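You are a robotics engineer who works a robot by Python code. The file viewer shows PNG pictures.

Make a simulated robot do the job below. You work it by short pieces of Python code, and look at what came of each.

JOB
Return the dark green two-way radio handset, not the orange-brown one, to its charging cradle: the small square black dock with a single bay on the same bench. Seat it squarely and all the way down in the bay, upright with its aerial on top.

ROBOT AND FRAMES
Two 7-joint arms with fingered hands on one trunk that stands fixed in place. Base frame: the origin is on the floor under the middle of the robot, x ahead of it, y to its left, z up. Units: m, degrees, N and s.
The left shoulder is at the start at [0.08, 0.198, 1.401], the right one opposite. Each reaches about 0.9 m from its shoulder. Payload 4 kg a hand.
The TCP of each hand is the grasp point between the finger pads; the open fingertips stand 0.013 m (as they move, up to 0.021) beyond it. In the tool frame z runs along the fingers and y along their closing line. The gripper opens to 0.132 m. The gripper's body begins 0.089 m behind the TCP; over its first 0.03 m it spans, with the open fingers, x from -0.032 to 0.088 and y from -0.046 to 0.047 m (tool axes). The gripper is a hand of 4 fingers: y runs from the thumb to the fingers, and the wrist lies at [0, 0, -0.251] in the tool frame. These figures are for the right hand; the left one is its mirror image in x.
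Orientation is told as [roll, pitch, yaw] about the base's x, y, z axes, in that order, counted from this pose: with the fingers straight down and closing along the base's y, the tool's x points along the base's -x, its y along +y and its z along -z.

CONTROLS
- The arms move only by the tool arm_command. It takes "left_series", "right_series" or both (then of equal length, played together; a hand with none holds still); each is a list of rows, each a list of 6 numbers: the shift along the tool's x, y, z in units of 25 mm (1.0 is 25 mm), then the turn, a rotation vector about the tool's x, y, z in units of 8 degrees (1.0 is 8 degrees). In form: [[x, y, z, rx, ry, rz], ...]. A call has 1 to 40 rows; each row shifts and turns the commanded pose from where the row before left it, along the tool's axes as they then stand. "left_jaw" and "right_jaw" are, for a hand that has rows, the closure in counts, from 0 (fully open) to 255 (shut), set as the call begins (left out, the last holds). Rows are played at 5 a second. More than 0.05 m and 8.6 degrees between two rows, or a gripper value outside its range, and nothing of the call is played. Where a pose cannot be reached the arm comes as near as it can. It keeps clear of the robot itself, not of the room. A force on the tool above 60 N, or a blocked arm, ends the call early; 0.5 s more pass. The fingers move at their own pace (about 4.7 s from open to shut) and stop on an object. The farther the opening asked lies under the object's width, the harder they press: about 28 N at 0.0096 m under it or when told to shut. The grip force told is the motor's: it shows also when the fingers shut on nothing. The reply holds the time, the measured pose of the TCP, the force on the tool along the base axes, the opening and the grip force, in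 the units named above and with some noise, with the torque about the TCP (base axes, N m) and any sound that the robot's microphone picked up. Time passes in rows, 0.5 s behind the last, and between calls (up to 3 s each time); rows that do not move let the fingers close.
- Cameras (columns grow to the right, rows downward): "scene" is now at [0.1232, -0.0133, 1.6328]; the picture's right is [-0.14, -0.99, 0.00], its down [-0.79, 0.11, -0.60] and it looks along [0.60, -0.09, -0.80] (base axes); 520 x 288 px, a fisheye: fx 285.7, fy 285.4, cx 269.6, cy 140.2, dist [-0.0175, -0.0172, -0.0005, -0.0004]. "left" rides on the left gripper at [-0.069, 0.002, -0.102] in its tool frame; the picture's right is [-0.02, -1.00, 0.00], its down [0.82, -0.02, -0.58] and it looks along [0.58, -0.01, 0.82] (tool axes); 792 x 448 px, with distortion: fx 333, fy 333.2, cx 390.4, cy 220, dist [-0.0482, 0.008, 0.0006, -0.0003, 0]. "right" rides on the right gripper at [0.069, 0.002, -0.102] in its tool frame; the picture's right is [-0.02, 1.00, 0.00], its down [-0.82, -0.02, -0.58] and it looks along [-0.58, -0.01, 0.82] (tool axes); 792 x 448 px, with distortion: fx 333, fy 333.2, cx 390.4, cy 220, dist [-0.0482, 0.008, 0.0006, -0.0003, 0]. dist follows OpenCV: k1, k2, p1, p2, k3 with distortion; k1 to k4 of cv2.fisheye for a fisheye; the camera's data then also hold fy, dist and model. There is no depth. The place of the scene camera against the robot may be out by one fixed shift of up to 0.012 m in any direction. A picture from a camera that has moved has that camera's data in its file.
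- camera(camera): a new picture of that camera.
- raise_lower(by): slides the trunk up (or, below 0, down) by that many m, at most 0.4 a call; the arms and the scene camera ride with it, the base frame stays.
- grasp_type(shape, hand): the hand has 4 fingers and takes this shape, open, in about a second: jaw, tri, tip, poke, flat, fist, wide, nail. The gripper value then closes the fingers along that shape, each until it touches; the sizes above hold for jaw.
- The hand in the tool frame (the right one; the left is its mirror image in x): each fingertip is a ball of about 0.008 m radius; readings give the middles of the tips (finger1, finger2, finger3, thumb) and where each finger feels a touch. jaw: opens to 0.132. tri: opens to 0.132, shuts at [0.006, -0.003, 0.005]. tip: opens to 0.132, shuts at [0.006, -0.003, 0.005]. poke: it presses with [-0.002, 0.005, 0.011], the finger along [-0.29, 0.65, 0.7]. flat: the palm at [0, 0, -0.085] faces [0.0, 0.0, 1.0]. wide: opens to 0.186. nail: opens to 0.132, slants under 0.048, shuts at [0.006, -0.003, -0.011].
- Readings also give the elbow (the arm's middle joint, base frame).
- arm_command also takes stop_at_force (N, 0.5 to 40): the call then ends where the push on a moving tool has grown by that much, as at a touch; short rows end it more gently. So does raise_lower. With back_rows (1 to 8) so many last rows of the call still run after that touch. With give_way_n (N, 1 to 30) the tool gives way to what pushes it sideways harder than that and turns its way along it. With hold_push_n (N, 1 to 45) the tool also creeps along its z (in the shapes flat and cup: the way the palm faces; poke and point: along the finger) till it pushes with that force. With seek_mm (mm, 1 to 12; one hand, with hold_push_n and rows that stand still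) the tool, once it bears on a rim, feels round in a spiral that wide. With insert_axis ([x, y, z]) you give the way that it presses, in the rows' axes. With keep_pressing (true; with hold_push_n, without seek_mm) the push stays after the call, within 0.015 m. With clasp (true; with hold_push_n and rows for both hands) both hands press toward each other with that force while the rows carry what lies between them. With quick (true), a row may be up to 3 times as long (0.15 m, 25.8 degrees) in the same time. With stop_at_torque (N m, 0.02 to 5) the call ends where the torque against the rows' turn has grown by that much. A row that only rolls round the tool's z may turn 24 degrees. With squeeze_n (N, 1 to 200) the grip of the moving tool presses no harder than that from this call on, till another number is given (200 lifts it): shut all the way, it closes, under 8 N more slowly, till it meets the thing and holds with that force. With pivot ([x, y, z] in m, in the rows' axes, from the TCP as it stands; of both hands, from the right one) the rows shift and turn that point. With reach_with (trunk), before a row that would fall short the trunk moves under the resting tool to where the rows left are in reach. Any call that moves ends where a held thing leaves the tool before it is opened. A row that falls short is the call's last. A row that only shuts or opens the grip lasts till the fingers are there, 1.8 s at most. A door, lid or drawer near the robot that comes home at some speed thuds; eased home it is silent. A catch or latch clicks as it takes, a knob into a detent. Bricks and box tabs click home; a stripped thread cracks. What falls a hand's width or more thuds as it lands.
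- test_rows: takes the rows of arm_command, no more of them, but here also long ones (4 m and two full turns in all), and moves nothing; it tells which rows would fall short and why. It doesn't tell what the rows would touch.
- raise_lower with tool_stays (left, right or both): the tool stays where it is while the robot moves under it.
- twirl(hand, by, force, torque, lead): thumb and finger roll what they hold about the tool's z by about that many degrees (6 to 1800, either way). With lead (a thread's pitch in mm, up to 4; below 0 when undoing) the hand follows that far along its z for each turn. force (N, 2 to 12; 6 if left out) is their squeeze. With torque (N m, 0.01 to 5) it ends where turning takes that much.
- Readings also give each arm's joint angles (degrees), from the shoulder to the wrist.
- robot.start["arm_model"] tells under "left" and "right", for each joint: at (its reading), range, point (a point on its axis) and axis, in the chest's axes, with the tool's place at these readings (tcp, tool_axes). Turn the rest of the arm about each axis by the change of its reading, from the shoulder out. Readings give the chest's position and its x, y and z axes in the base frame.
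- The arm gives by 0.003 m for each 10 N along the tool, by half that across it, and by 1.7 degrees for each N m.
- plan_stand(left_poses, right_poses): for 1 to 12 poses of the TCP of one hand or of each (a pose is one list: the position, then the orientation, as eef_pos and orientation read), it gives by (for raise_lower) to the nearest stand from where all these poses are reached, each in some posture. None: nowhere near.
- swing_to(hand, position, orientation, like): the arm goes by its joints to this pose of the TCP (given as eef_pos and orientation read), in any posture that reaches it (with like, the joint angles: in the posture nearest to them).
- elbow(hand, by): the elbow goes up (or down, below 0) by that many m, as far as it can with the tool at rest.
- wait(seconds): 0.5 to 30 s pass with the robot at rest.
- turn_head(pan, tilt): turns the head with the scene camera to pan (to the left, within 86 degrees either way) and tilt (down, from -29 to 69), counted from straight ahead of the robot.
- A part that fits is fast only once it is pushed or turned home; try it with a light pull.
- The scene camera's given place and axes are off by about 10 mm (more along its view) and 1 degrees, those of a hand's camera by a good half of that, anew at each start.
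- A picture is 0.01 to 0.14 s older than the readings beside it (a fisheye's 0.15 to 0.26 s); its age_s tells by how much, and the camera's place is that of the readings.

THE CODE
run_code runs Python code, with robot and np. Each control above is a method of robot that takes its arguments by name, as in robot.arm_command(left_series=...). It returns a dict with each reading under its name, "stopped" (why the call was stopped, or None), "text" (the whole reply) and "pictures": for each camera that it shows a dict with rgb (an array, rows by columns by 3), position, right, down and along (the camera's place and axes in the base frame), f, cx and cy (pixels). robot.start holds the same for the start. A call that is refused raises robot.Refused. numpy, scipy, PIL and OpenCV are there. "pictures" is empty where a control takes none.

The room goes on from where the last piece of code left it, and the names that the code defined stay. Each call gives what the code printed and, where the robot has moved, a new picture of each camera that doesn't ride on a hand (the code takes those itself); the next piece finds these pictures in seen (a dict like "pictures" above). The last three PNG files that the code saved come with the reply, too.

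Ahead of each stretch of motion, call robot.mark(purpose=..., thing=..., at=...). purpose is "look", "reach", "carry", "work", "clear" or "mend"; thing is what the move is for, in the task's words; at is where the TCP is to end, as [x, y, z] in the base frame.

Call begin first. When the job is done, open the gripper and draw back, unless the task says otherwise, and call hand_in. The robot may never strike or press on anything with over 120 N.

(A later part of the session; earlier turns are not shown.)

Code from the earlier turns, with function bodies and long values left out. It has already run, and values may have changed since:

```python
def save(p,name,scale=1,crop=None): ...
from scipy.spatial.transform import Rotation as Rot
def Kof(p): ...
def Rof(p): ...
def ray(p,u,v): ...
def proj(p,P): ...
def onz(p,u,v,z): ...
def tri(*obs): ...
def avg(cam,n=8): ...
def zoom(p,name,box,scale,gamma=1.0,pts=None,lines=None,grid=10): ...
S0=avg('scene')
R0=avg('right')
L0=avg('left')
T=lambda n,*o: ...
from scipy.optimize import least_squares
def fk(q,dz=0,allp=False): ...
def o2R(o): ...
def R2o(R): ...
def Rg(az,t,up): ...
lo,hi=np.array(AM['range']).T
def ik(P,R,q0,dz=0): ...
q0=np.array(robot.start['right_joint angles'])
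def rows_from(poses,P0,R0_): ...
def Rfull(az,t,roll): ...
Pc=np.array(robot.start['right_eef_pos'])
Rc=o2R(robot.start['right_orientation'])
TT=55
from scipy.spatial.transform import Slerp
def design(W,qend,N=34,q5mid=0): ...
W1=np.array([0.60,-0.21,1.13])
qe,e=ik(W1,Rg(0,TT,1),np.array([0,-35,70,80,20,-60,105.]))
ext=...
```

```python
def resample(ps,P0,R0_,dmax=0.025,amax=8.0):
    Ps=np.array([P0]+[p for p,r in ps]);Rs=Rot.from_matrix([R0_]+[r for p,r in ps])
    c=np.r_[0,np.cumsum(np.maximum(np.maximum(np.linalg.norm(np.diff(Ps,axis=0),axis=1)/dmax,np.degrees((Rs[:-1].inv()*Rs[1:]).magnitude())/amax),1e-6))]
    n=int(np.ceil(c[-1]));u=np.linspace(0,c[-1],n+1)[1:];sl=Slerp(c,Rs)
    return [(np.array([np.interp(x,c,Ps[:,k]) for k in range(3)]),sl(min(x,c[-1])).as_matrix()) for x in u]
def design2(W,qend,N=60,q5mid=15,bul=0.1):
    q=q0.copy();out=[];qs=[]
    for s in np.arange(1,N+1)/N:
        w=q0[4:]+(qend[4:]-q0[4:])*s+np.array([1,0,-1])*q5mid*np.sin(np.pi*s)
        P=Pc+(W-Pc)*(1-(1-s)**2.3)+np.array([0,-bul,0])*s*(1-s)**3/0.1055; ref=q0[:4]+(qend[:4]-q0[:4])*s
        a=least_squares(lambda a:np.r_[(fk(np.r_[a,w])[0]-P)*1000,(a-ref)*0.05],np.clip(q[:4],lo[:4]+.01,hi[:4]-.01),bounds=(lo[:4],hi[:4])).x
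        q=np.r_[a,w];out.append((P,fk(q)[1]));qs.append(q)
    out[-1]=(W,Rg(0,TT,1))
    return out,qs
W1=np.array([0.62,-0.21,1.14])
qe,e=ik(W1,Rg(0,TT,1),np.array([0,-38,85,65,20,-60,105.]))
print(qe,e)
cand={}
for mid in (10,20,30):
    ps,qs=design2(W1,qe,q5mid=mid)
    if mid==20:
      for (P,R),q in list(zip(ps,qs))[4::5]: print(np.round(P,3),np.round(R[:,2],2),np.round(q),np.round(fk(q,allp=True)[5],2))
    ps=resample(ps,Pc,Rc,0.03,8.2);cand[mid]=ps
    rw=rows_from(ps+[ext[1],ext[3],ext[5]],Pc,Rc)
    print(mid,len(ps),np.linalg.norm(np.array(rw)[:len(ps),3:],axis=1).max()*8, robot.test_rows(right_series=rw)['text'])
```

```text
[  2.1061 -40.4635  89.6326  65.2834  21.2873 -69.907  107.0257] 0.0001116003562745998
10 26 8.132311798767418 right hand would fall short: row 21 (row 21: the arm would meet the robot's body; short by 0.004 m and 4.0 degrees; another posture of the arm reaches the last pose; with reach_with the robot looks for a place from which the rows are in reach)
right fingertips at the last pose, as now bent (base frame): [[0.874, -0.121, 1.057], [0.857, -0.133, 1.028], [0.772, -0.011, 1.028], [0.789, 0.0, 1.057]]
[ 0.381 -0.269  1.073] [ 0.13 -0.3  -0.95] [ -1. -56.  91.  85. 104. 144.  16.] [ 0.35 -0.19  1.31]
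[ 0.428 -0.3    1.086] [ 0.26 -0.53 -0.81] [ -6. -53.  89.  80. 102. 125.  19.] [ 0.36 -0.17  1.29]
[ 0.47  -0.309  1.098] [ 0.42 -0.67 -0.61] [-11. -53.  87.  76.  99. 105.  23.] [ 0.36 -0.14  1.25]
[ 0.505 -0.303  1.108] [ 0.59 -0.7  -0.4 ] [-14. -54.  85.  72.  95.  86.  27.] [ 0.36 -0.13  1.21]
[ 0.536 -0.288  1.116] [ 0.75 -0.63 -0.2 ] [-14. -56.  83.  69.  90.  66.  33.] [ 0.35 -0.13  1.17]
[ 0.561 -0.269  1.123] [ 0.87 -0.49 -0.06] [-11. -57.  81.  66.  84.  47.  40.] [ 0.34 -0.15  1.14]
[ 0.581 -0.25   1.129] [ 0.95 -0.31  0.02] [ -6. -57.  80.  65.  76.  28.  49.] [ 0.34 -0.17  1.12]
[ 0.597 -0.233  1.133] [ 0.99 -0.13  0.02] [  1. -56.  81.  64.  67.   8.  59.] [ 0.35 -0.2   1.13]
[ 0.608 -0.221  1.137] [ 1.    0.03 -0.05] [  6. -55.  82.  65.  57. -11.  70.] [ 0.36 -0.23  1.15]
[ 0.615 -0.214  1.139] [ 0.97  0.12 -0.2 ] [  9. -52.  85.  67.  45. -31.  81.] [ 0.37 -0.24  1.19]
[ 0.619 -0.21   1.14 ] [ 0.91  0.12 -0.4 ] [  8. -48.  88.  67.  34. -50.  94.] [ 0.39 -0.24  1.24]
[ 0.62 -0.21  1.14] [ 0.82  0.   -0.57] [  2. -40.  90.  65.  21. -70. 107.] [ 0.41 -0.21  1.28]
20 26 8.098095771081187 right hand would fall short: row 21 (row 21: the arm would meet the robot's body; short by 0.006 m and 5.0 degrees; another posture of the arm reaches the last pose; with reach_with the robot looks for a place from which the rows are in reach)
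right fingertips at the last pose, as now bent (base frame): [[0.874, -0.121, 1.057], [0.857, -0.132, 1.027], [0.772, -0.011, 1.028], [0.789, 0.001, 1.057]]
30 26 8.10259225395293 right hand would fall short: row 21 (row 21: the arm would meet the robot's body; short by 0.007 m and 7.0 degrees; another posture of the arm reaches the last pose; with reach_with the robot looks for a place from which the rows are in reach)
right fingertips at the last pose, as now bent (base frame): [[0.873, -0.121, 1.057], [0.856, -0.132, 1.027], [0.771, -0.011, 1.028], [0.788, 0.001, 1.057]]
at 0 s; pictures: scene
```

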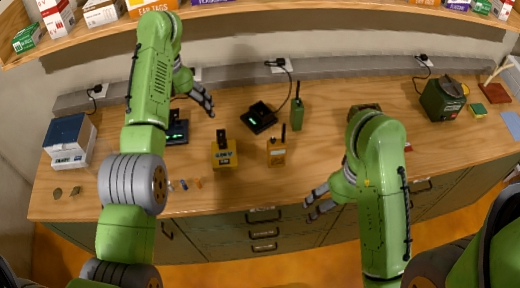

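```python
cand={}
for mid in (0,20):
  base,qs=design2(W1,qe,q5mid=mid)
  for dp in (-25,-15,-8,0,8,15):
    ps=[(P,Rot.from_euler('y',-dp*np.sin(np.pi*((i+1)/60)**1.9),degrees=True).as_matrix()@R) for i,(P,R) in enumerate(base)]
    ps=resample(ps,Pc,Rc,0.03,7.5);cand[mid,dp]=ps
    rw=rows_from(ps+[ext[1],ext[3],ext[5]],Pc,Rc)
    print(mid,dp,len(ps),robot.test_rows(right_series=rw)['text'].split('\n')[0][:170])
```

```text
0 -25 28 right hand would fall short: row 30, 31 (row 30: joint 3, 5 at its end (1 is at the shoulder); short by 0.135 m and 29.0 degrees; another posture of the arm reaches the l
0 -15 28 right hand would fall short: row 23, 24, 25, 30, 31 (row 23: joint 3, 5 at its end (1 is at the shoulder); short by 0.002 m and 3.0 degrees; another posture of the arm re
0 -8 28 right hand would fall short: row 22, 23, 24, 25, 26, 27, 28, 29, 30, 31 (row 22: joint 2, 3 at its end (1 is at the shoulder); short by 0.007 m and 6.0 degrees; another p
0 0 29 right hand would fall short: row 24 (row 24: the arm would meet the robot's body; short by 0.004 m and 5.0 degrees; another posture of the arm reaches the last pose; with
0 8 30 every row is in reach
0 15 30 right hand would fall short: row 25, 26, 27, 28, 29, 30, 31, 32, 33 (row 25: the arm would meet the robot's body; short by 0.006 m and 10.0 degrees; another posture of th
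20 -25 27 right hand would fall short: row 24, 29, 30 (row 24: joint 5 at its end (1 is at the shoulder); short by 0.006 m and 7.0 degrees; another posture of the arm reaches the l
20 -15 27 right hand would fall short: row 21, 22, 23, 24, 25, 26, 29, 30 (row 21: joint 5 at its end (1 is at the shoulder); short by 0.004 m and 3.0 degrees; another posture of t
20 -8 28 right hand would fall short: row 22, 23, 24, 25, 26, 27, 28, 29, 30, 31 (row 22: joint 3, 5 at its end (1 is at the shoulder); short by 0.006 m and 5.0 degrees; another p
20 0 28 every row is in reach
20 8 29 every row is in reach
20 15 30 right hand would fall short: row 24, 25, 26, 27, 28, 29, 30, 31, 32, 33 (row 24: the arm would meet the robot's body; short by 0.006 m and 7.0 degrees; another posture of
at 0 s; pictures: scene
```

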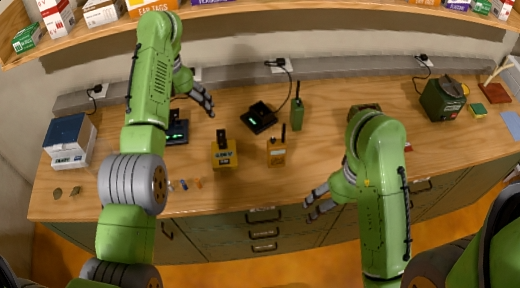

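```python
W1=np.array([0.665,-0.21,1.13])
qe,e=ik(W1,Rg(0,TT,1),np.array([0,-30,80,60,20,-60,105.]));print(qe)
cand={}
for mid in (15,30):
  base,qs=design2(W1,qe,q5mid=mid)
  for dp in (-8,-4,0,4,8,12):
    ps=[(P,Rot.from_euler('y',-dp*np.sin(np.pi*((i+1)/60)**1.9),degrees=True).as_matrix()@R) for i,(P,R) in enumerate(base)]
    ps=resample(ps,Pc,Rc,0.03,7.2);cand[mid,dp]=ps
    rw=rows_from(ps+[ext[1],ext[3],ext[5]],Pc,Rc)
    print(mid,dp,len(ps),robot.test_rows(right_series=rw)['text'].split('\n')[0][:170])
```

```text
[  1.8539 -26.6338  82.9585  56.7509  20.5168 -68.217  106.6849]
15 -8 29 right hand would fall short: row 23, 24, 25, 26, 27, 28, 29, 30, 31, 32 (row 23: joint 3, 5 at its end (1 is at the shoulder); short by 0.005 m and 5.0 degrees; another p
15 -4 29 right hand would fall short: row 23 (row 23: joint 3 at its end (1 is at the shoulder); short by 0.006 m and 6.0 degrees; another posture of the arm reaches the last pose
15 0 30 right hand would fall short: row 25 (row 25: the arm would meet the robot's body; short by 0.003 m and 3.0 degrees; another posture of the arm reaches the last pose; with
15 4 30 right hand would fall short: row 25 (row 25: the arm would meet the robot's body; short by 0.003 m and 4.0 degrees; another posture of the arm reaches the last pose; with
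15 8 31 every row is in reach
15 12 31 right hand would fall short: row 23, 26, 27, 28, 29, 30, 31, 32, 33, 34 (row 23: the arm can't take that pose from this posture; short by 0.003 m and 3.0 degrees; another
30 -8 29 right hand would fall short: row 23, 24, 25, 26, 27, 28, 29, 30, 31, 32 (row 23: joint 3, 5 at its end (1 is at the shoulder); short by 0.007 m and 7.0 degrees; another p
30 -4 29 right hand would fall short: row 23 (row 23: joint 3, 5 at its end (1 is at the shoulder); short by 0.007 m and 7.0 degrees; another posture of the arm reaches the last p
30 0 30 every row is in reach
30 4 30 every row is in reach
30 8 31 every row is in reach
30 12 31 right hand would fall short: row 23, 25, 26, 27, 28, 29, 30, 31, 32, 33, 34 (row 23: the arm can't take that pose from this posture; short by 0.006 m and 5.0 degrees; ano
at 0 s; pictures: scene
```

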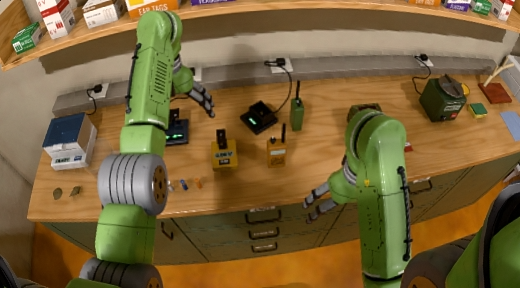

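```python
def boxd(p,a,b): return np.linalg.norm(np.maximum(0,np.maximum(np.array(a)-p,p-np.array(b))),axis=-1)
def hand_clear(P,R,pts,yh=0.07):
    q=(np.array(pts)-P)@R
    return min(boxd(q,[-.035,-yh,-.089],[.035,yh,.021]).min(),boxd(q,[-.035,-.047,-.14],[.095,.047,-.085]).min(),boxd(q,[-.05,-.05,-.3],[.05,.05,-.12]).min())
oa=np.array([[0.61,-0.117,z] for z in np.linspace(0.85,1.075,20)])
ps=cand[30,4]
cl=[hand_clear(P,R,oa) for P,R in ps];print(np.round(cl,3))
cmd=[Pc.copy(),Rc.copy()]
def show(r):
    print('stopped',r['stopped'])
    for k in ['clock','right_eef_pos','right_orientation','right_wrist_force','right_torque','right_gripper_width','right_gripper_force','right_joint angles','left_eef_pos','chest position']: print(k,r.get(k))
def play(ps,**kw):
    r=robot.arm_command(right_series=rows_from(ps,*cmd),**kw)
    if r['stopped']: cmd[:]=[np.array(r['right_eef_pos']),o2R(r['right_orientation'])]
    else: cmd[:]=[np.array(ps[-1][0]),ps[-1][1]]
    return r
if min(cl)>0.03:
    robot.mark(purpose='reach',thing='dark green two-way radio handset',at=W1.tolist())
    r=play(ps,right_jaw=90);print(r['text']);print(R2o(cmd[1]))
    R1=avg('right');save(R1,'r1.png',1.8);r1=r
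```

```text
[0.233 0.222 0.213 0.206 0.2   0.194 0.189 0.183 0.176 0.168 0.16  0.152
 0.143 0.134 0.126 0.116 0.106 0.096 0.087 0.079 0.072 0.066 0.062 0.059
 0.056 0.054 0.052 0.051 0.049 0.048]
clock: 6.2
left_eef_pos: [0.6206, 0.1311, 1.1036]
left_orientation: [0.0, 0.1, 0.0]
left_wrist_force: [-0.2, -0.3, 0.6]
left_torque: [-0.01, -0.01, 0.03]
left_gripper_width: 0.1318
left_gripper_force: 0.1
left_shape: jaw
left_fingertips: [[-0.0177, 0.0741, 0.0048], [0.0176, 0.0745, 0.0053], [0.0183, -0.0742, 0.0048], [-0.0186, -0.0734, 0.0049]]
left_joint angles: [-7.0, 27.8, 54.9, 31.2, 117.7, 150.6, -145.3]
left_elbow: [0.3265, 0.167, 1.2662]
right_eef_pos: [0.6556, -0.2181, 1.1272]
right_orientation: [-87.2, 63.2, 97.1]
right_wrist_force: [0.6, 0.5, 0.4]
right_torque: [0.01, -0.01, 0.0]
right_gripper_width: 0.0831
right_gripper_force: 0.1
right_shape: jaw
right_fingertips: [[0.0183, 0.0512, 0.005], [-0.0186, 0.051, 0.0044], [-0.0179, -0.0507, 0.0052], [0.0177, -0.0515, 0.0052]]
right_joint angles: [7.0, -43.6, 83.7, 49.5, 89.8, -13.4, 33.5]
right_elbow: [0.1001, -0.202, 1.175]
right joints allow a turn about the tool's z of: [0.0, -260.0]
trunk travel left (down, up): [-0.809, 0.031]
chest position: [0.0042, 0.0002, 1.4011]
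chest axes: [[1.0, 0.0, -0.0025], [0.0, 1.0, 0.0003], [0.0025, -0.0003, 1.0]]
head pan, tilt: [-8.1, 52.7]
stops so far: 1
stopped in row 26 (right hand): the arm was blocked (arm near the robot's body); the commanded pose is now the measured one
[-87.2  63.2  97.1]
at 6 s; pictures: scene, r1.png
```

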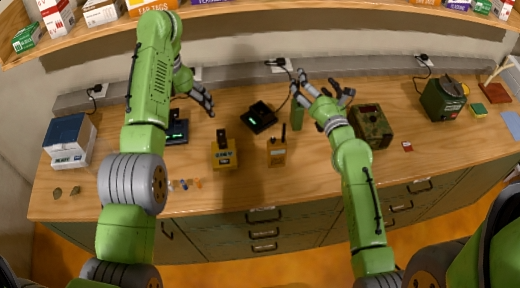

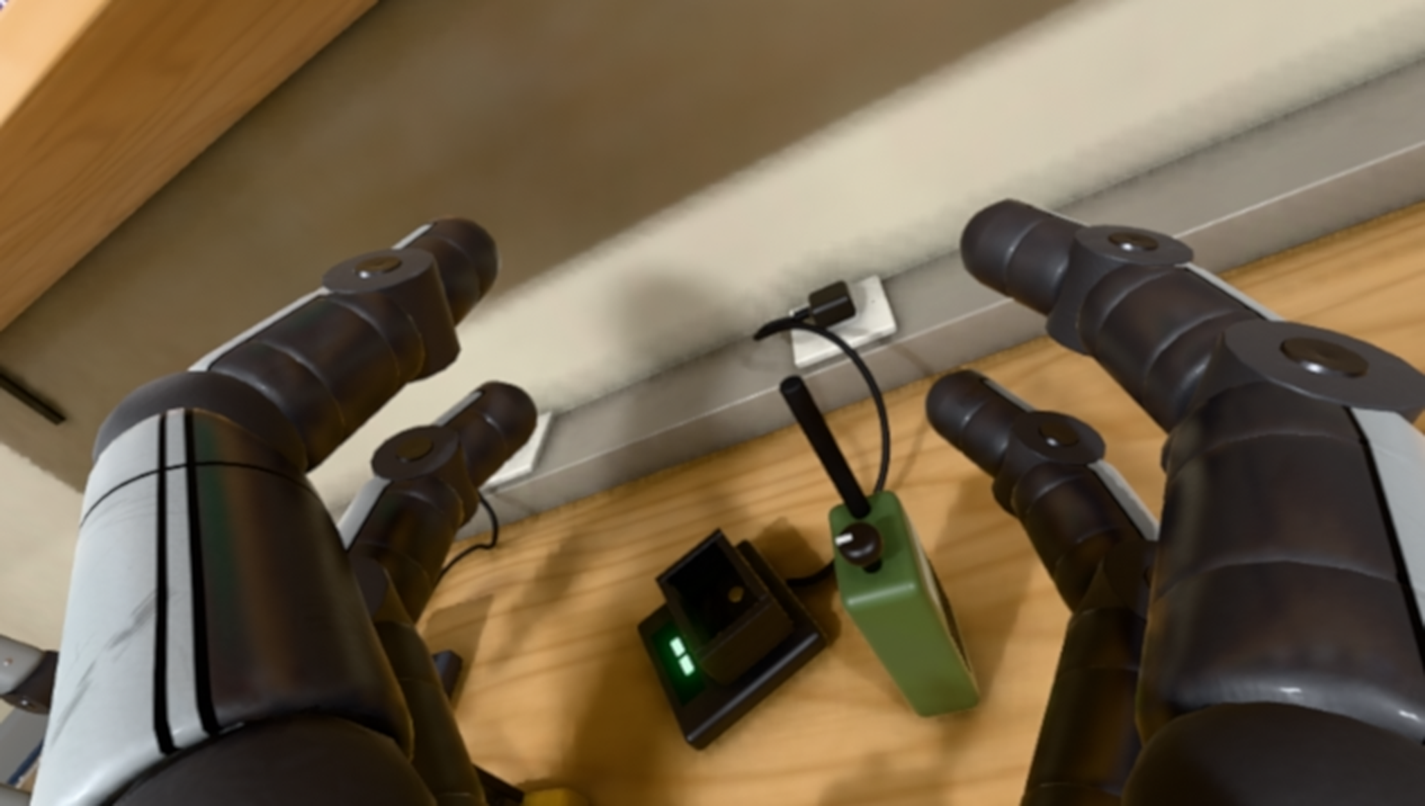

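```python
S1=avg('scene')
zoom(R1,'r1a.png',(345,280,475,425),8,0.5)
zoom(R1,'r1b.png',(420,195,560,410),6,0.7)
zoom(S1,'s1.png',(230,55,400,180),7,0.7)
for tgt in ([0.665,-0.21,1.13],[0.69,-0.2,1.10],[0.69,-0.2,1.02]):
    ps=resample([(np.array(tgt),Rg(0,TT,1))],*cmd,0.02,6)
    print(tgt,len(ps),robot.test_rows(right_series=rows_from(ps+[ext[1],ext[3],ext[5]],*cmd))['text'].split('\n')[0])
    q=np.array(r['right_joint angles'])
    for P,R in ps: q,e=ik(P,R,q);print('   ',np.round(q))
```

```text
[0.665, -0.21, 1.13] 8 every row is in reach
    [  7. -47.  95.  39.  79. -14.  41.]
    [  7. -46.  95.  43.  52. -19.  67.]
    [  6. -45.  95.  45.  37. -25.  82.]
    [  6. -44.  95.  47.  30. -32.  90.]
    [  5. -42.  95.  47.  25. -40.  96.]
    [  4. -39.  95.  47.  22. -48. 100.]
    [  3. -35.  95.  46.  20. -55. 102.]
    [  2. -32.  95.  45.  19. -62. 104.]
[0.69, -0.2, 1.1] 8 every row is in reach
    [  7. -46.  95.  38.  82. -14.  38.]
    [  6. -45.  95.  39.  55. -17.  64.]
    [  6. -43.  95.  40.  38. -22.  79.]
    [  5. -40.  95.  40.  29. -28.  89.]
    [  4. -37.  95.  39.  23. -35.  95.]
    [  3. -34.  95.  37.  19. -41.  99.]
    [  2. -30.  95.  35.  17. -47. 101.]
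    [  0. -26.  95.  31.  14. -53. 104.]
[0.69, -0.2, 1.02] 8 every row is in reach
    [  7. -44.  91.  39.  83. -14.  36.]
    [  6. -44.  95.  34.  68. -14.  49.]
    [  6. -41.  95.  33.  49. -17.  66.]
    [  5. -39.  95.  31.  36. -20.  77.]
    [  4. -36.  95.  28.  27. -24.  85.]
    [  3. -33.  95.  24.  20. -28.  91.]
    [  2. -28.  94.  21.  14. -32.  95.]
    [  0. -24.  92.  18.  10. -37.  99.]
at 6 s; pictures: scene, r1a.png, r1b.png, s1.png
```

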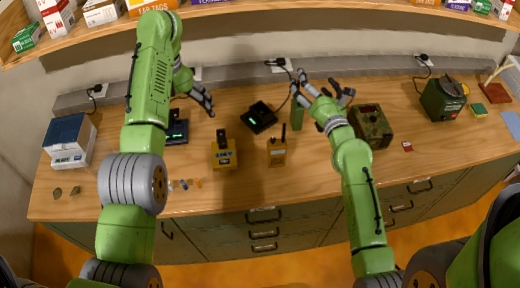

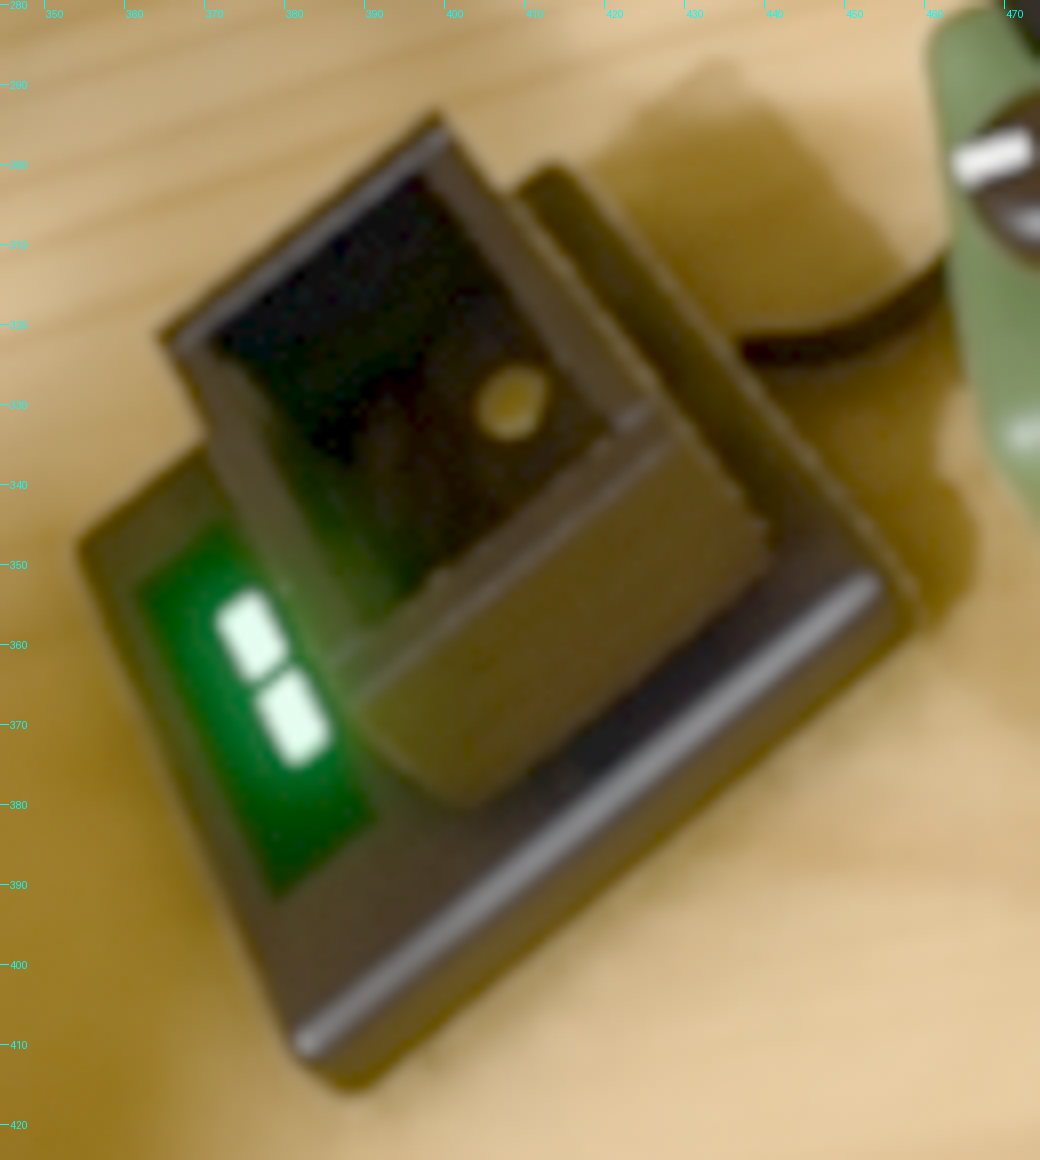

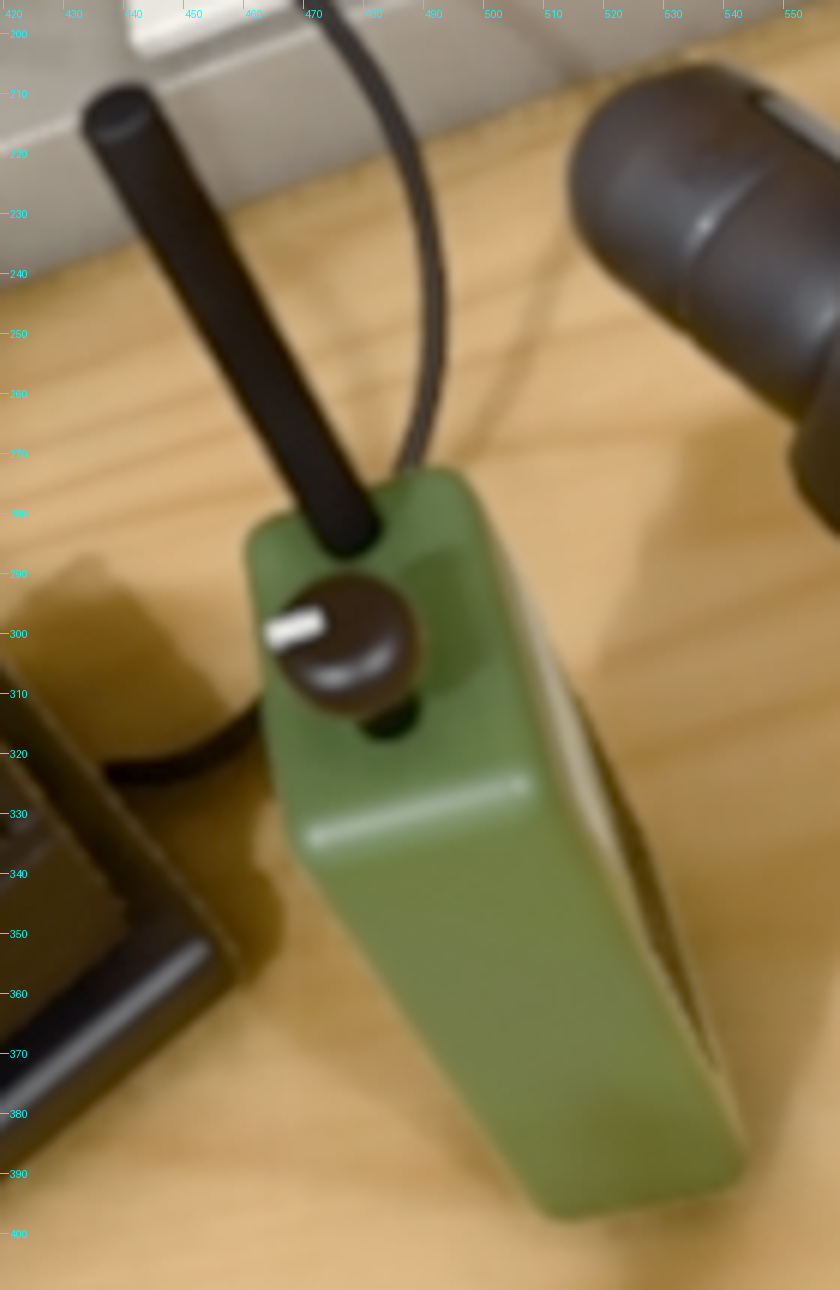

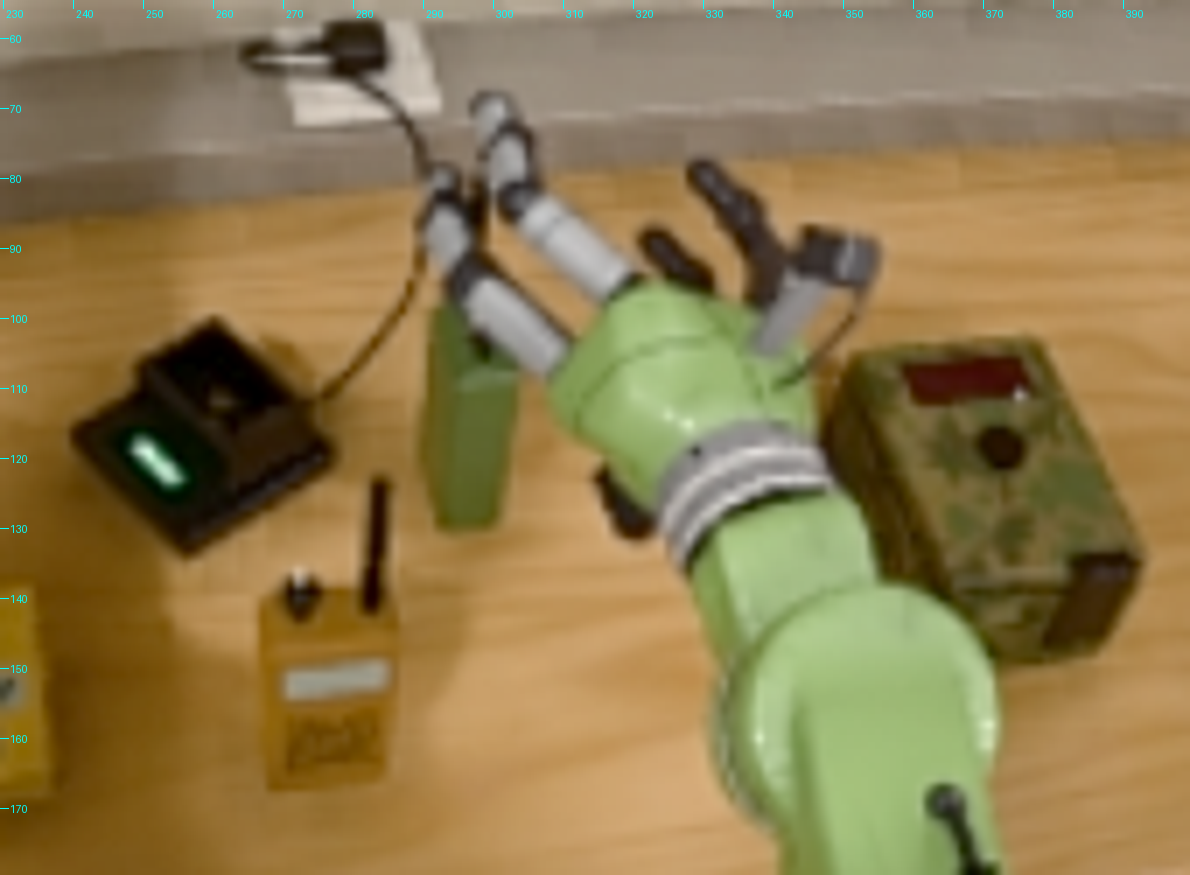

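```python
T('g aerial top',(S0,298.2,80.5),(R1,439.3,213))
T('g knob mark',(S0,297,101.3),(R0,412,445.3),(R1,468.7,299))
T('g knob mark',(R0,412,445.3),(R1,468.7,299))
T('g top edge',(R0,407,420),(R1,489.5,330))
T('g bot mid',(R0,404.5,341.7),(R1,527,395.8))
T('bay far',(R0,475.5,411.5),(R1,399,293))
T('bay left',(R0,507,402.5),(R1,363.7,321.3))
T('bay right',(R0,456,391),(R1,429,333))
for z in (0.965,0.975):
    c=[onz(R1,u,v,z) for u,v in ((459.5,282),(497,270.5),(511,325),(466.5,336))]
    print(np.array(c),[np.round(np.degrees(np.arctan2(*(c[i]-c[j])[1::-1])),1) for i,j in ((0,3),(1,2),(0,1),(3,2))])
print(onz(R1,472,334,.97),onz(R1,506,325.3,.97))
for z in (0.9,):
    c=[onz(R1,u,v,z) for u,v in ((363.7,321.3),(399,293),(429,333),(387.5,368))]
    print(np.array(c),np.mean(c,0),[np.round(np.degrees(np.arctan2(*(c[i]-c[j])[1::-1])),1) for i,j in ((0,3),(1,2),(0,1),(3,2))])
```

```text
g aerial top [ 0.7954 -0.2012  1.0281] [0.0064 0.0064]
g knob mark [ 0.7407 -0.1941  0.9837] [0.0103 0.0047 0.0137]
g knob mark [ 0.7239 -0.1975  0.9895] [0.0074 0.0074]
g top edge [ 0.7092 -0.2034  0.9658] [0.0079 0.0079]
g bot mid [ 0.7048 -0.2033  0.8543] [0.0084 0.0084]
bay far [ 0.836  -0.0856  0.8986] [0.0076 0.0076]
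bay left [ 0.8063 -0.038   0.8993] [0.0068 0.0068]
bay right [ 0.7672 -0.125   0.8988] [0.0079 0.0079]
[[ 0.762  -0.1929  0.965 ]
 [ 0.7624 -0.2273  0.965 ]
 [ 0.7077 -0.2275  0.965 ]
 [ 0.7074 -0.1928  0.965 ]] [np.float64(-0.0), np.float64(0.2), np.float64(90.8), np.float64(90.5)]
[[ 0.7531 -0.1957  0.975 ]
 [ 0.7535 -0.2287  0.975 ]
 [ 0.7011 -0.2288  0.975 ]
 [ 0.7008 -0.1957  0.975 ]] [np.float64(-0.0), np.float64(0.2), np.float64(90.8), np.float64(90.5)]
[ 0.7047 -0.1987  0.97  ] [ 0.7051 -0.2247  0.97  ]
[[ 0.8021 -0.0469  0.9   ]
 [ 0.8307 -0.0951  0.9   ]
 [ 0.7635 -0.1341  0.9   ]
 [ 0.734  -0.0857  0.9   ]] [ 0.7826 -0.0904  0.9   ] [np.float64(29.7), np.float64(30.1), np.float64(120.6), np.float64(121.4)]
at 6 s; pictures: none, as the robot has not moved
```

```python
W2=np.array([0.66,-0.206,1.005])
ps=resample([(W2,Rg(0,TT,1))],*cmd,0.02,5)
ext=[(np.array(p),Rg(a,TT,1)) for p,a in (([0.735,-0.205,0.935],0),([0.735,-0.205,1.01],0),([0.785,-0.085,1.01],30),([0.79,-0.085,0.94],30))]
t=robot.test_rows(right_series=rows_from(ps+ext,*cmd))['text'];print(t)
print(np.round([hand_clear(P,R,oa,0.065) for P,R in ps+ext],3))
oa2=oa+[-0.015,-0.012,0]
print(np.round([hand_clear(P,R,oa2,0.065) for P,R in ps+ext],3))
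```

```text
every row is in reach
right fingertips at the last pose, as now bent (base frame): [[0.827, -0.121, 0.953], [0.809, -0.131, 0.924], [0.758, -0.043, 0.924], [0.776, -0.033, 0.953]]
[0.047 0.036 0.029 0.028 0.027 0.026 0.025 0.025 0.024 0.038 0.038 0.01
 0.012]
[0.042 0.03  0.02  0.017 0.016 0.015 0.014 0.013 0.012 0.026 0.026 0.008
 0.009]
at 6 s; pictures: scene
```

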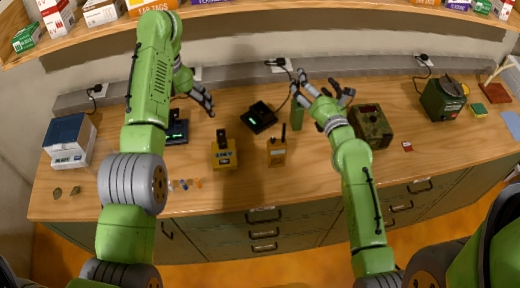

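```python
def tips_world(r,h):
    return np.array(r[h+'_eef_pos'])+np.array(r[h+'_fingertips'])@o2R(r[h+'_orientation']).T
def sphere_outline(p,C,rad=0.008,n=24):
    d=C-p['position'];L=np.linalg.norm(d);d/=L;a=np.cross(d,p['down']);a/=np.linalg.norm(a);b=np.cross(d,a)
    th=np.linspace(0,2*np.pi,n,endpoint=False);rr=rad/np.sqrt(1-(rad/L)**2)
    return proj(p,C+rr*(np.outer(np.cos(th),a)+np.outer(np.sin(th),b)))
st=robot.start
zoom(R1,'a.png',(200,95,620,275),4,0.6,pts=np.vstack([sphere_outline(R1,c) for c in tips_world(r1,'right')]),grid=20)
zoom(R0,'b.png',(140,95,670,275),3,0.6,pts=np.vstack([sphere_outline(R0,c) for c in tips_world(st,'right')]),grid=20)
zoom(S0,'c.png',(150,85,340,235),8,0.7,pts=proj(S0,np.vstack([tips_world(st,'right'),tips_world(st,'left')])))
print(proj(S1,tips_world(r1,'right')),proj(S0,np.vstack([tips_world(st,'right'),tips_world(st,'left')])))
for p,rr in ((R0,st),(R1,r1)):
    Rt=o2R(rr['right_orientation']);print(Rt.T@(p['position']-rr['right_eef_pos']),(Rt.T@Rof(p)).T)
```

```text
[[335.455   86.3615]
 [328.2385  96.0846]
 [298.3475  87.5586]
 [304.9388  77.2518]] [[312.8521 228.6276]
 [309.6587 213.7495]
 [371.0792 202.6361]
 [375.4691 216.8036]
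 [160.24   118.2124]
 [158.7433 128.4898]
 [214.737  121.6184]
 [214.2157 111.094 ]]
[ 0.0668  0.0022 -0.1027] [[-0.0244  0.9997 -0.0025]
 [-0.8165 -0.0213 -0.5769]
 [-0.5768 -0.0121  0.8168]]
[ 0.0689  0.0001 -0.0997] [[-0.025   0.9997 -0.002 ]
 [-0.8164 -0.0215 -0.5771]
 [-0.5769 -0.0128  0.8167]]
at 6 s; pictures: a.png, b.png, c.png
```

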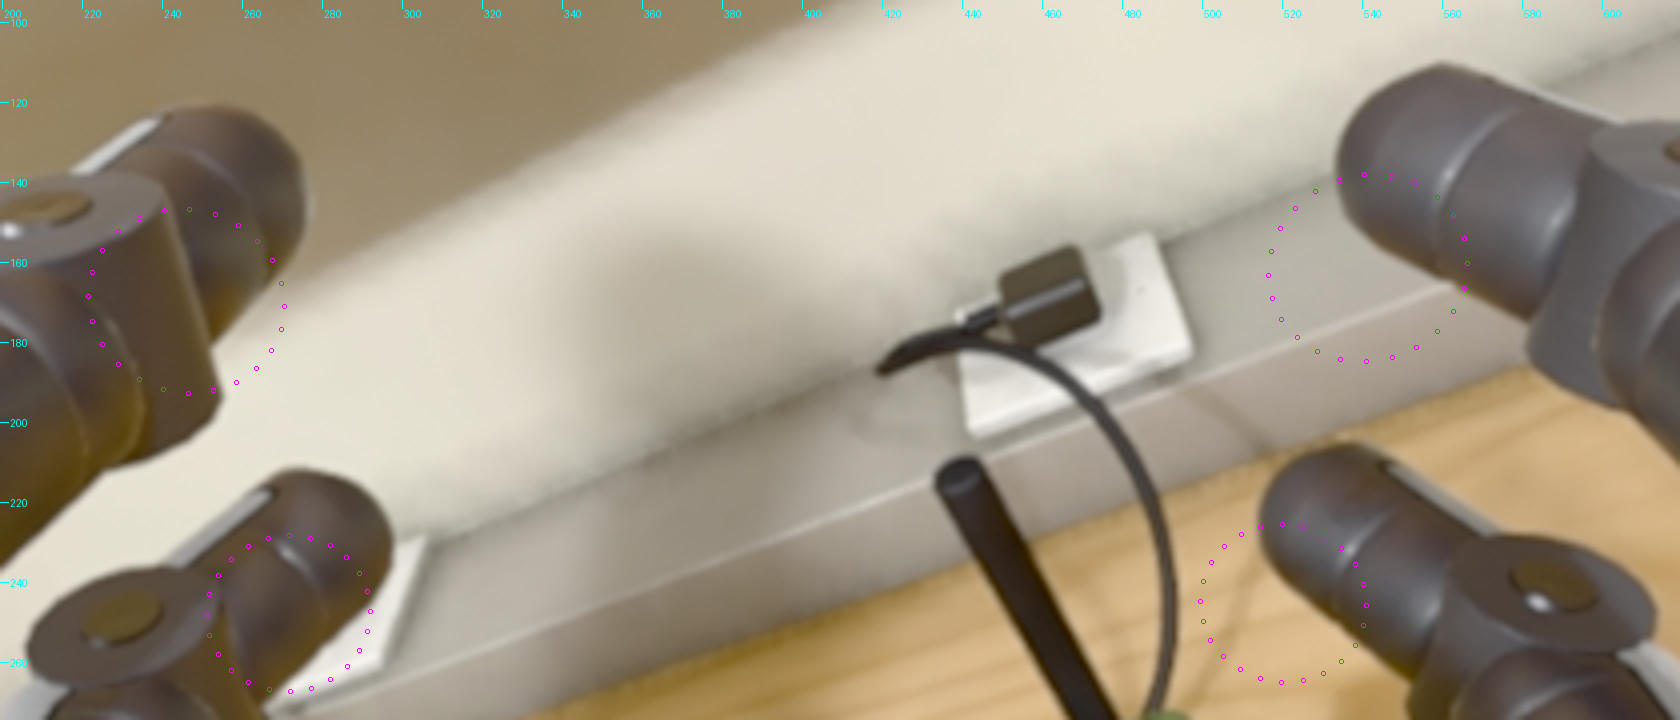

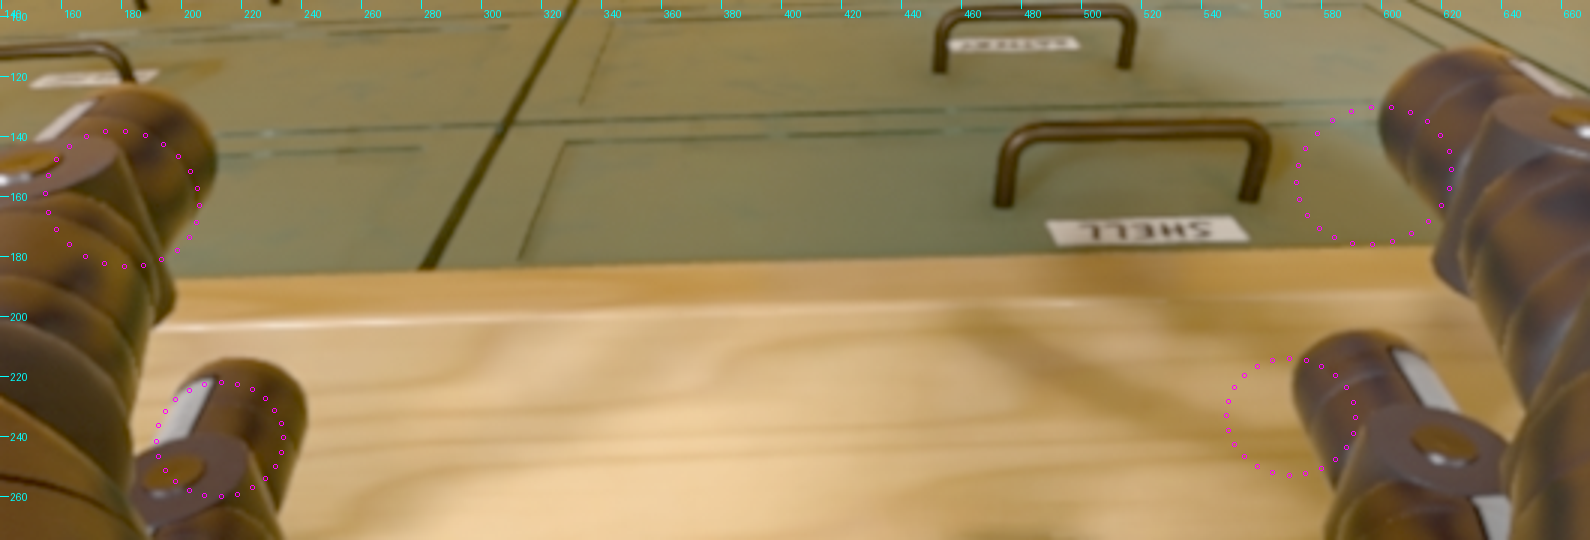

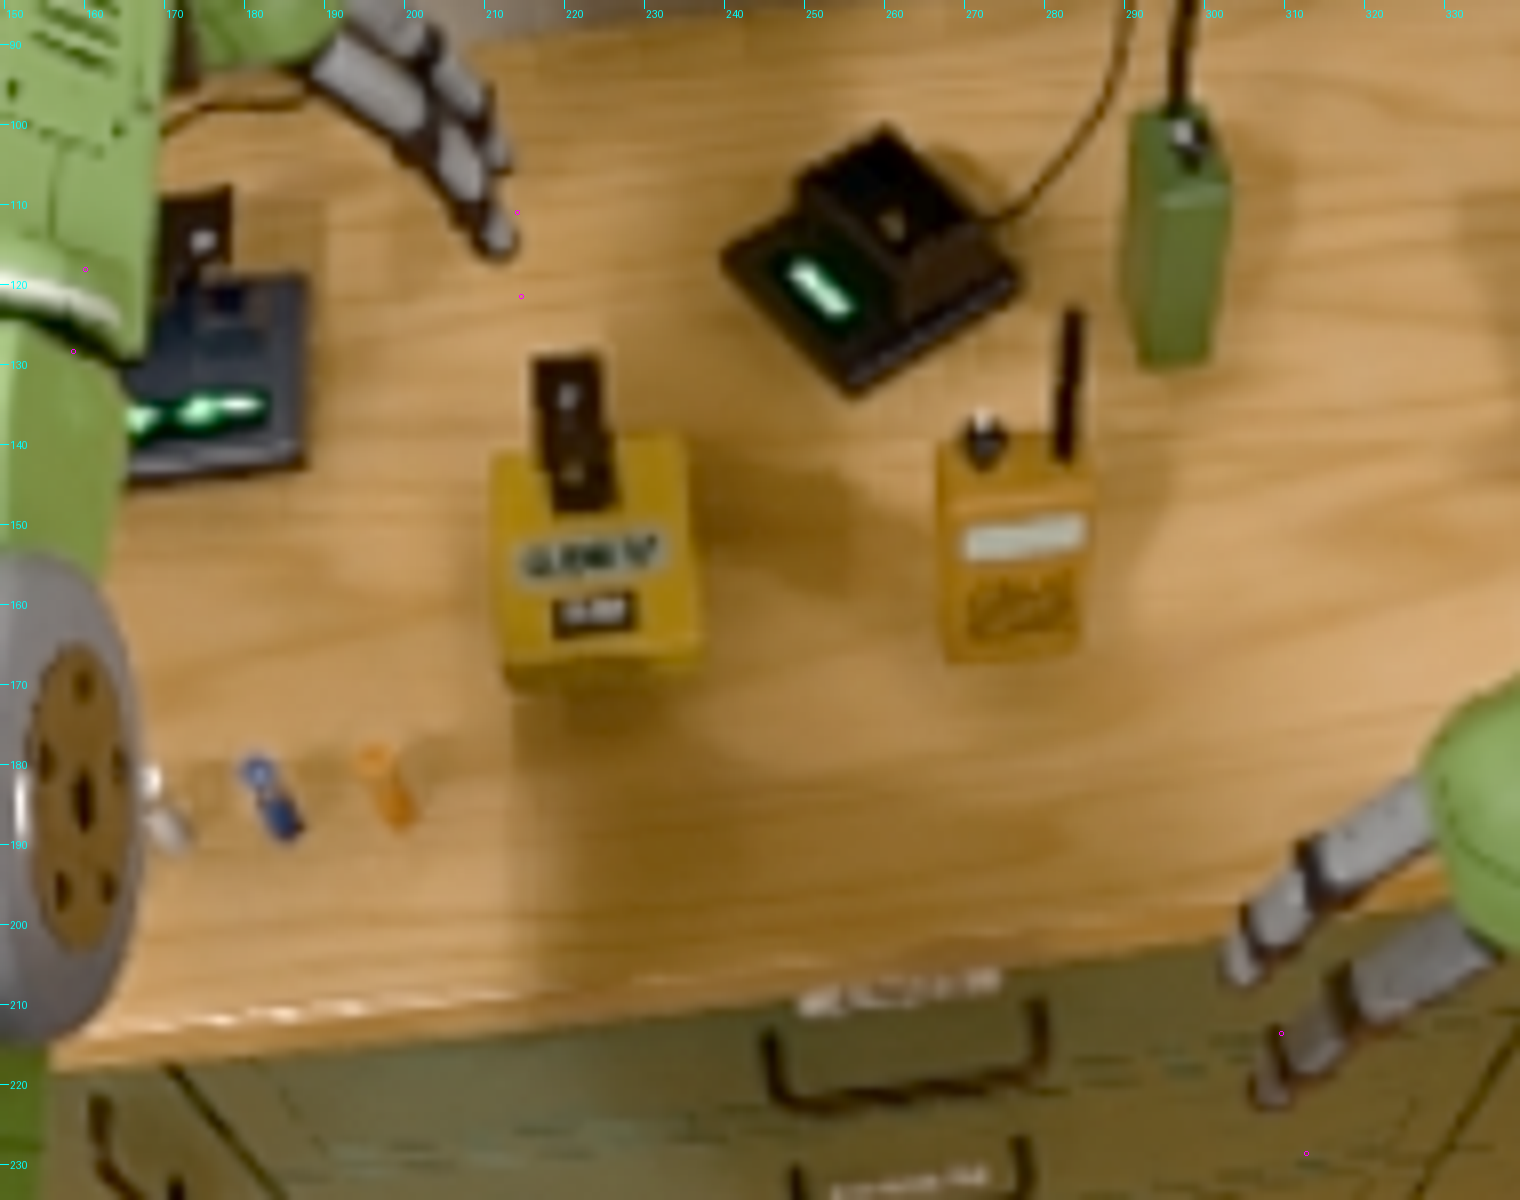

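```python
# constant offset between the TCP reading and the camera readings
A=[];b=[]
for p,rr in ((R0,st),(R1,r1)):
    Rt=o2R(rr['right_orientation']);A.append(np.c_[Rt,np.eye(3)]);b.append(p['position']-rr['right_eef_pos'])
A.append(np.c_[np.eye(3),np.zeros((3,3))]);b.append([0.069,0.002,-0.102])
x=np.linalg.lstsq(np.vstack(A),np.hstack(b),rcond=None)[0];print(x,np.vstack(A)@x-np.hstack(b));BIAS=x[3:]
def corr(p,c):
    R=Rof(p);q=dict(p);q['position']=p['position']+R@c[:3];R=R@Rot.from_rotvec(c[3:]).as_matrix()
    q['right'],q['down'],q['along']=R.T;return q
IM={'S0':S0,'S1':S1,'R0':R0,'R1':R1,'L0':L0}
tr0=tips_world(st,'right')+BIAS;tl0=tips_world(st,'left')+BIAS;tr1=tips_world(r1,'right')+BIAS
known=[('R1',tr1[0],559,136,1.5),('R1',tr1[1],535.8,225.4,1.5),('R1',tr1[2],276.7,231.8,1.5),('R1',tr1[3],250.8,144.7,1.5),
('R0',tr0[0],627,134.8,1.5),('R0',tr0[1],593.3,224.8,1.5),('R0',tr0[2],219.2,234,1.5),('R0',tr0[3],184.5,147,1.5),
('S1',tr1[0],330,79.7,.7),('S1',tr1[1],323.3,89.5,.7),('S1',tr1[2],292.7,80.3,.7),('S1',tr1[3],299.7,70.2,.7),
('S0',tr0[0],308.3,220.3,.7),('S0',tr0[1],304.7,205.2,.7),('S0',tl0[2],211.5,114.7,1),('S0',tl0[3],211,104,1),
('L0',tl0[0],192,153.5,2),('L0',tl0[1],220.5,237.5,2),('L0',tl0[2],582,245,2),('L0',tl0[3],618.5,165,2)]
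feat={
'oknob':[('S0',272.5,137.3),('R0',518.5,388.5),('L0',711.5,176.5)],
'obotR':[('S0',284.3,166.5),('R0',458,276.5)],'obotL':[('S0',267.7,167.5),('R0',500,275)],
'od1':[('S0',285,148.7),('R0',479,346)],'od2':[('S0',269.7,150.7),('R0',522,344.5)],
'oaer0':[('S0',282.5,141.3),('R0',484.3,367.5),('L0',724.5,171.5)],
'gaer':[('S0',298.2,80.8),('R1',439.3,213)],
'gmark':[('S0',297,101.3),('R0',412,445.3),('R1',468.7,299)],
'gtop':[('S0',298.5,109),('R0',407,420),('R1',489.5,330)],
'gbot':[('S0',296.2,130.3),('R0',404.5,341.7),('R1',527,395.8)],
'bayfar':[('S0',260,99.7),('R0',475.5,411.5),('R1',399,293)],
'bayleft':[('S0',248.7,107),('R0',507,402.5),('R1',363.7,321.3)],
'bayright':[('R0',456,391),('R1',429,333)],
'basec':[('S0',276,119.7),('R0',444.5,368.5),('R1',453,352)],
'led':[('S0',252,120.7),('R1',378.6,364.2)],
'sock1':[('S1',271.5,72.5),('R1',441.5,204)],'sock2':[('S1',292.5,70.3),('R1',497.5,183.5)],
'plus':[('S0',220.5,134),('L0',515,47)],'test':[('S0',223.5,161),('L0',482,112)],
'bat':[('S0',181.6,181),('L0',345.3,176.5)],
'shell':[('S0',262,208.5),('R0',522,171.5)],
}
def bundle():
    names=list(feat);X0=np.array([tri(*[(IM[k],u,v) for k,u,v in feat[n]])[0] for n in names])
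    sig=np.r_[[.008]*3,[.015]*3,[.005]*3,[.008]*3,[.005]*3,[.008]*3]
    def cams(x): return {k:corr(p,x[{'S':0,'R':6,'L':12}[k[0]]:][:6]) for k,p in IM.items()}
    def f(x):
        C=cams(x);X=x[18:].reshape(-1,3);r=[x[:18]/sig]
        for k,P,u,v,s in known: r.append((proj(C[k],P)[0]-[u,v])/s)
        for n,P in zip(names,X):
            for k,u,v in feat[n]: r.append((proj(C[k],P)[0]-[u,v])/0.6)
        return np.hstack(r)
    s=least_squares(f,np.r_[np.zeros(18),X0.ravel()],loss='soft_l1',x_scale=0.01)
    print('rms',np.sqrt(np.mean(s.fun**2)));print(s.x[:18].reshape(3,6));print(np.round(s.fun[18:18+2*len(known)],1))
    C=cams(s.x);X=dict(zip(names,s.x[18:].reshape(-1,3)))
    for n in names: print(n,X[n],[np.round(np.linalg.norm(proj(C[k],X[n])[0]-[u,v]),1).item() for k,u,v in feat[n]])
    return C,X,s.x[:18].reshape(3,6)
C,X,CAL=bundle()
o,d=ray(C['S0'],283.6,123.7);print('o aerial top',o+d*(X['oaer0'][0]-o[0])/d[0])
```

```text
[ 0.0689  0.0014 -0.102   0.0021  0.0011  0.0007] [ 0.0001  0.0003 -0.0001 -0.0001 -0.0003  0.0001 -0.0001 -0.0006  0.    ]
rms 0.48043340183004163
[[ 0.0007  0.0031 -0.0076 -0.0193  0.013   0.0045]
 [-0.0043  0.0063  0.0077  0.0027 -0.0042  0.005 ]
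 [-0.0074  0.0013  0.0012 -0.0005 -0.     -0.0015]]
[ 0.4 -0.5 -0.   0.9 -0.4 -0.6 -0.6  0.8 -0.2  1.1  0.6 -1.  -0.1 -0.5
  0.7  0.   0.3 -0.4 -0.3 -0.6  1.   0.5  0.2  0.3 -0.2 -0.9  0.3 -0.3
 -0.7 -0.1 -0.8  0.3  0.3  1.2 -0.6 -0.7  0.4  0.3 -0.6 -0.6]
oknob [ 0.5865 -0.0974  0.9951] [0.6, 0.3, 0.3]
obotR [ 0.565  -0.1361  0.8647] [0.5, 0.2]
obotL [ 0.5693 -0.0827  0.8603] [0.4, 0.1]
od1 [ 0.5642 -0.1316  0.9628] [0.3, 0.1]
od2 [ 0.5653 -0.0881  0.9618] [0.0, 0.0]
oaer0 [ 0.5817 -0.1272  0.9759] [0.3, 0.6, 0.3]
gaer [ 0.744  -0.2028  1.0534] [0.3, 0.1]
gmark [ 0.7149 -0.1984  0.9947] [0.3, 0.2, 0.1]
gtop [ 0.7025 -0.2036  0.9709] [0.7, 0.1, 0.1]
gbot [ 0.7005 -0.2029  0.8615] [0.5, 0.1, 0.1]
bayfar [ 0.8194 -0.0933  0.9101] [0.1, 0.0, 0.1]
bayleft [ 0.791  -0.0487  0.9114] [0.5, 0.2, 0.3]
bayright [ 0.7565 -0.1295  0.9084] [0.2, 0.1]
basec [ 0.7497 -0.1422  0.8763] [0.9, 0.2, 0.0]
led [ 0.7514 -0.0556  0.8818] [0.1, 0.0]
sock1 [ 0.9636 -0.1571  0.909 ] [0.4, 0.1]
sock2 [ 0.9654 -0.2409  0.9061] [0.3, 0.1]
plus [0.6578 0.0514 0.9462] [0.5, 0.1]
test [0.5947 0.0513 0.8917] [0.1, 0.0]
bat [0.5313 0.1809 0.9076] [0.0, 0.0]
shell [ 0.4668 -0.0493  0.7815] [0.0, 0.0]
o aerial top [ 0.5817 -0.1269  1.0563]
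at 6 s; pictures: none, as the robot has not moved
```

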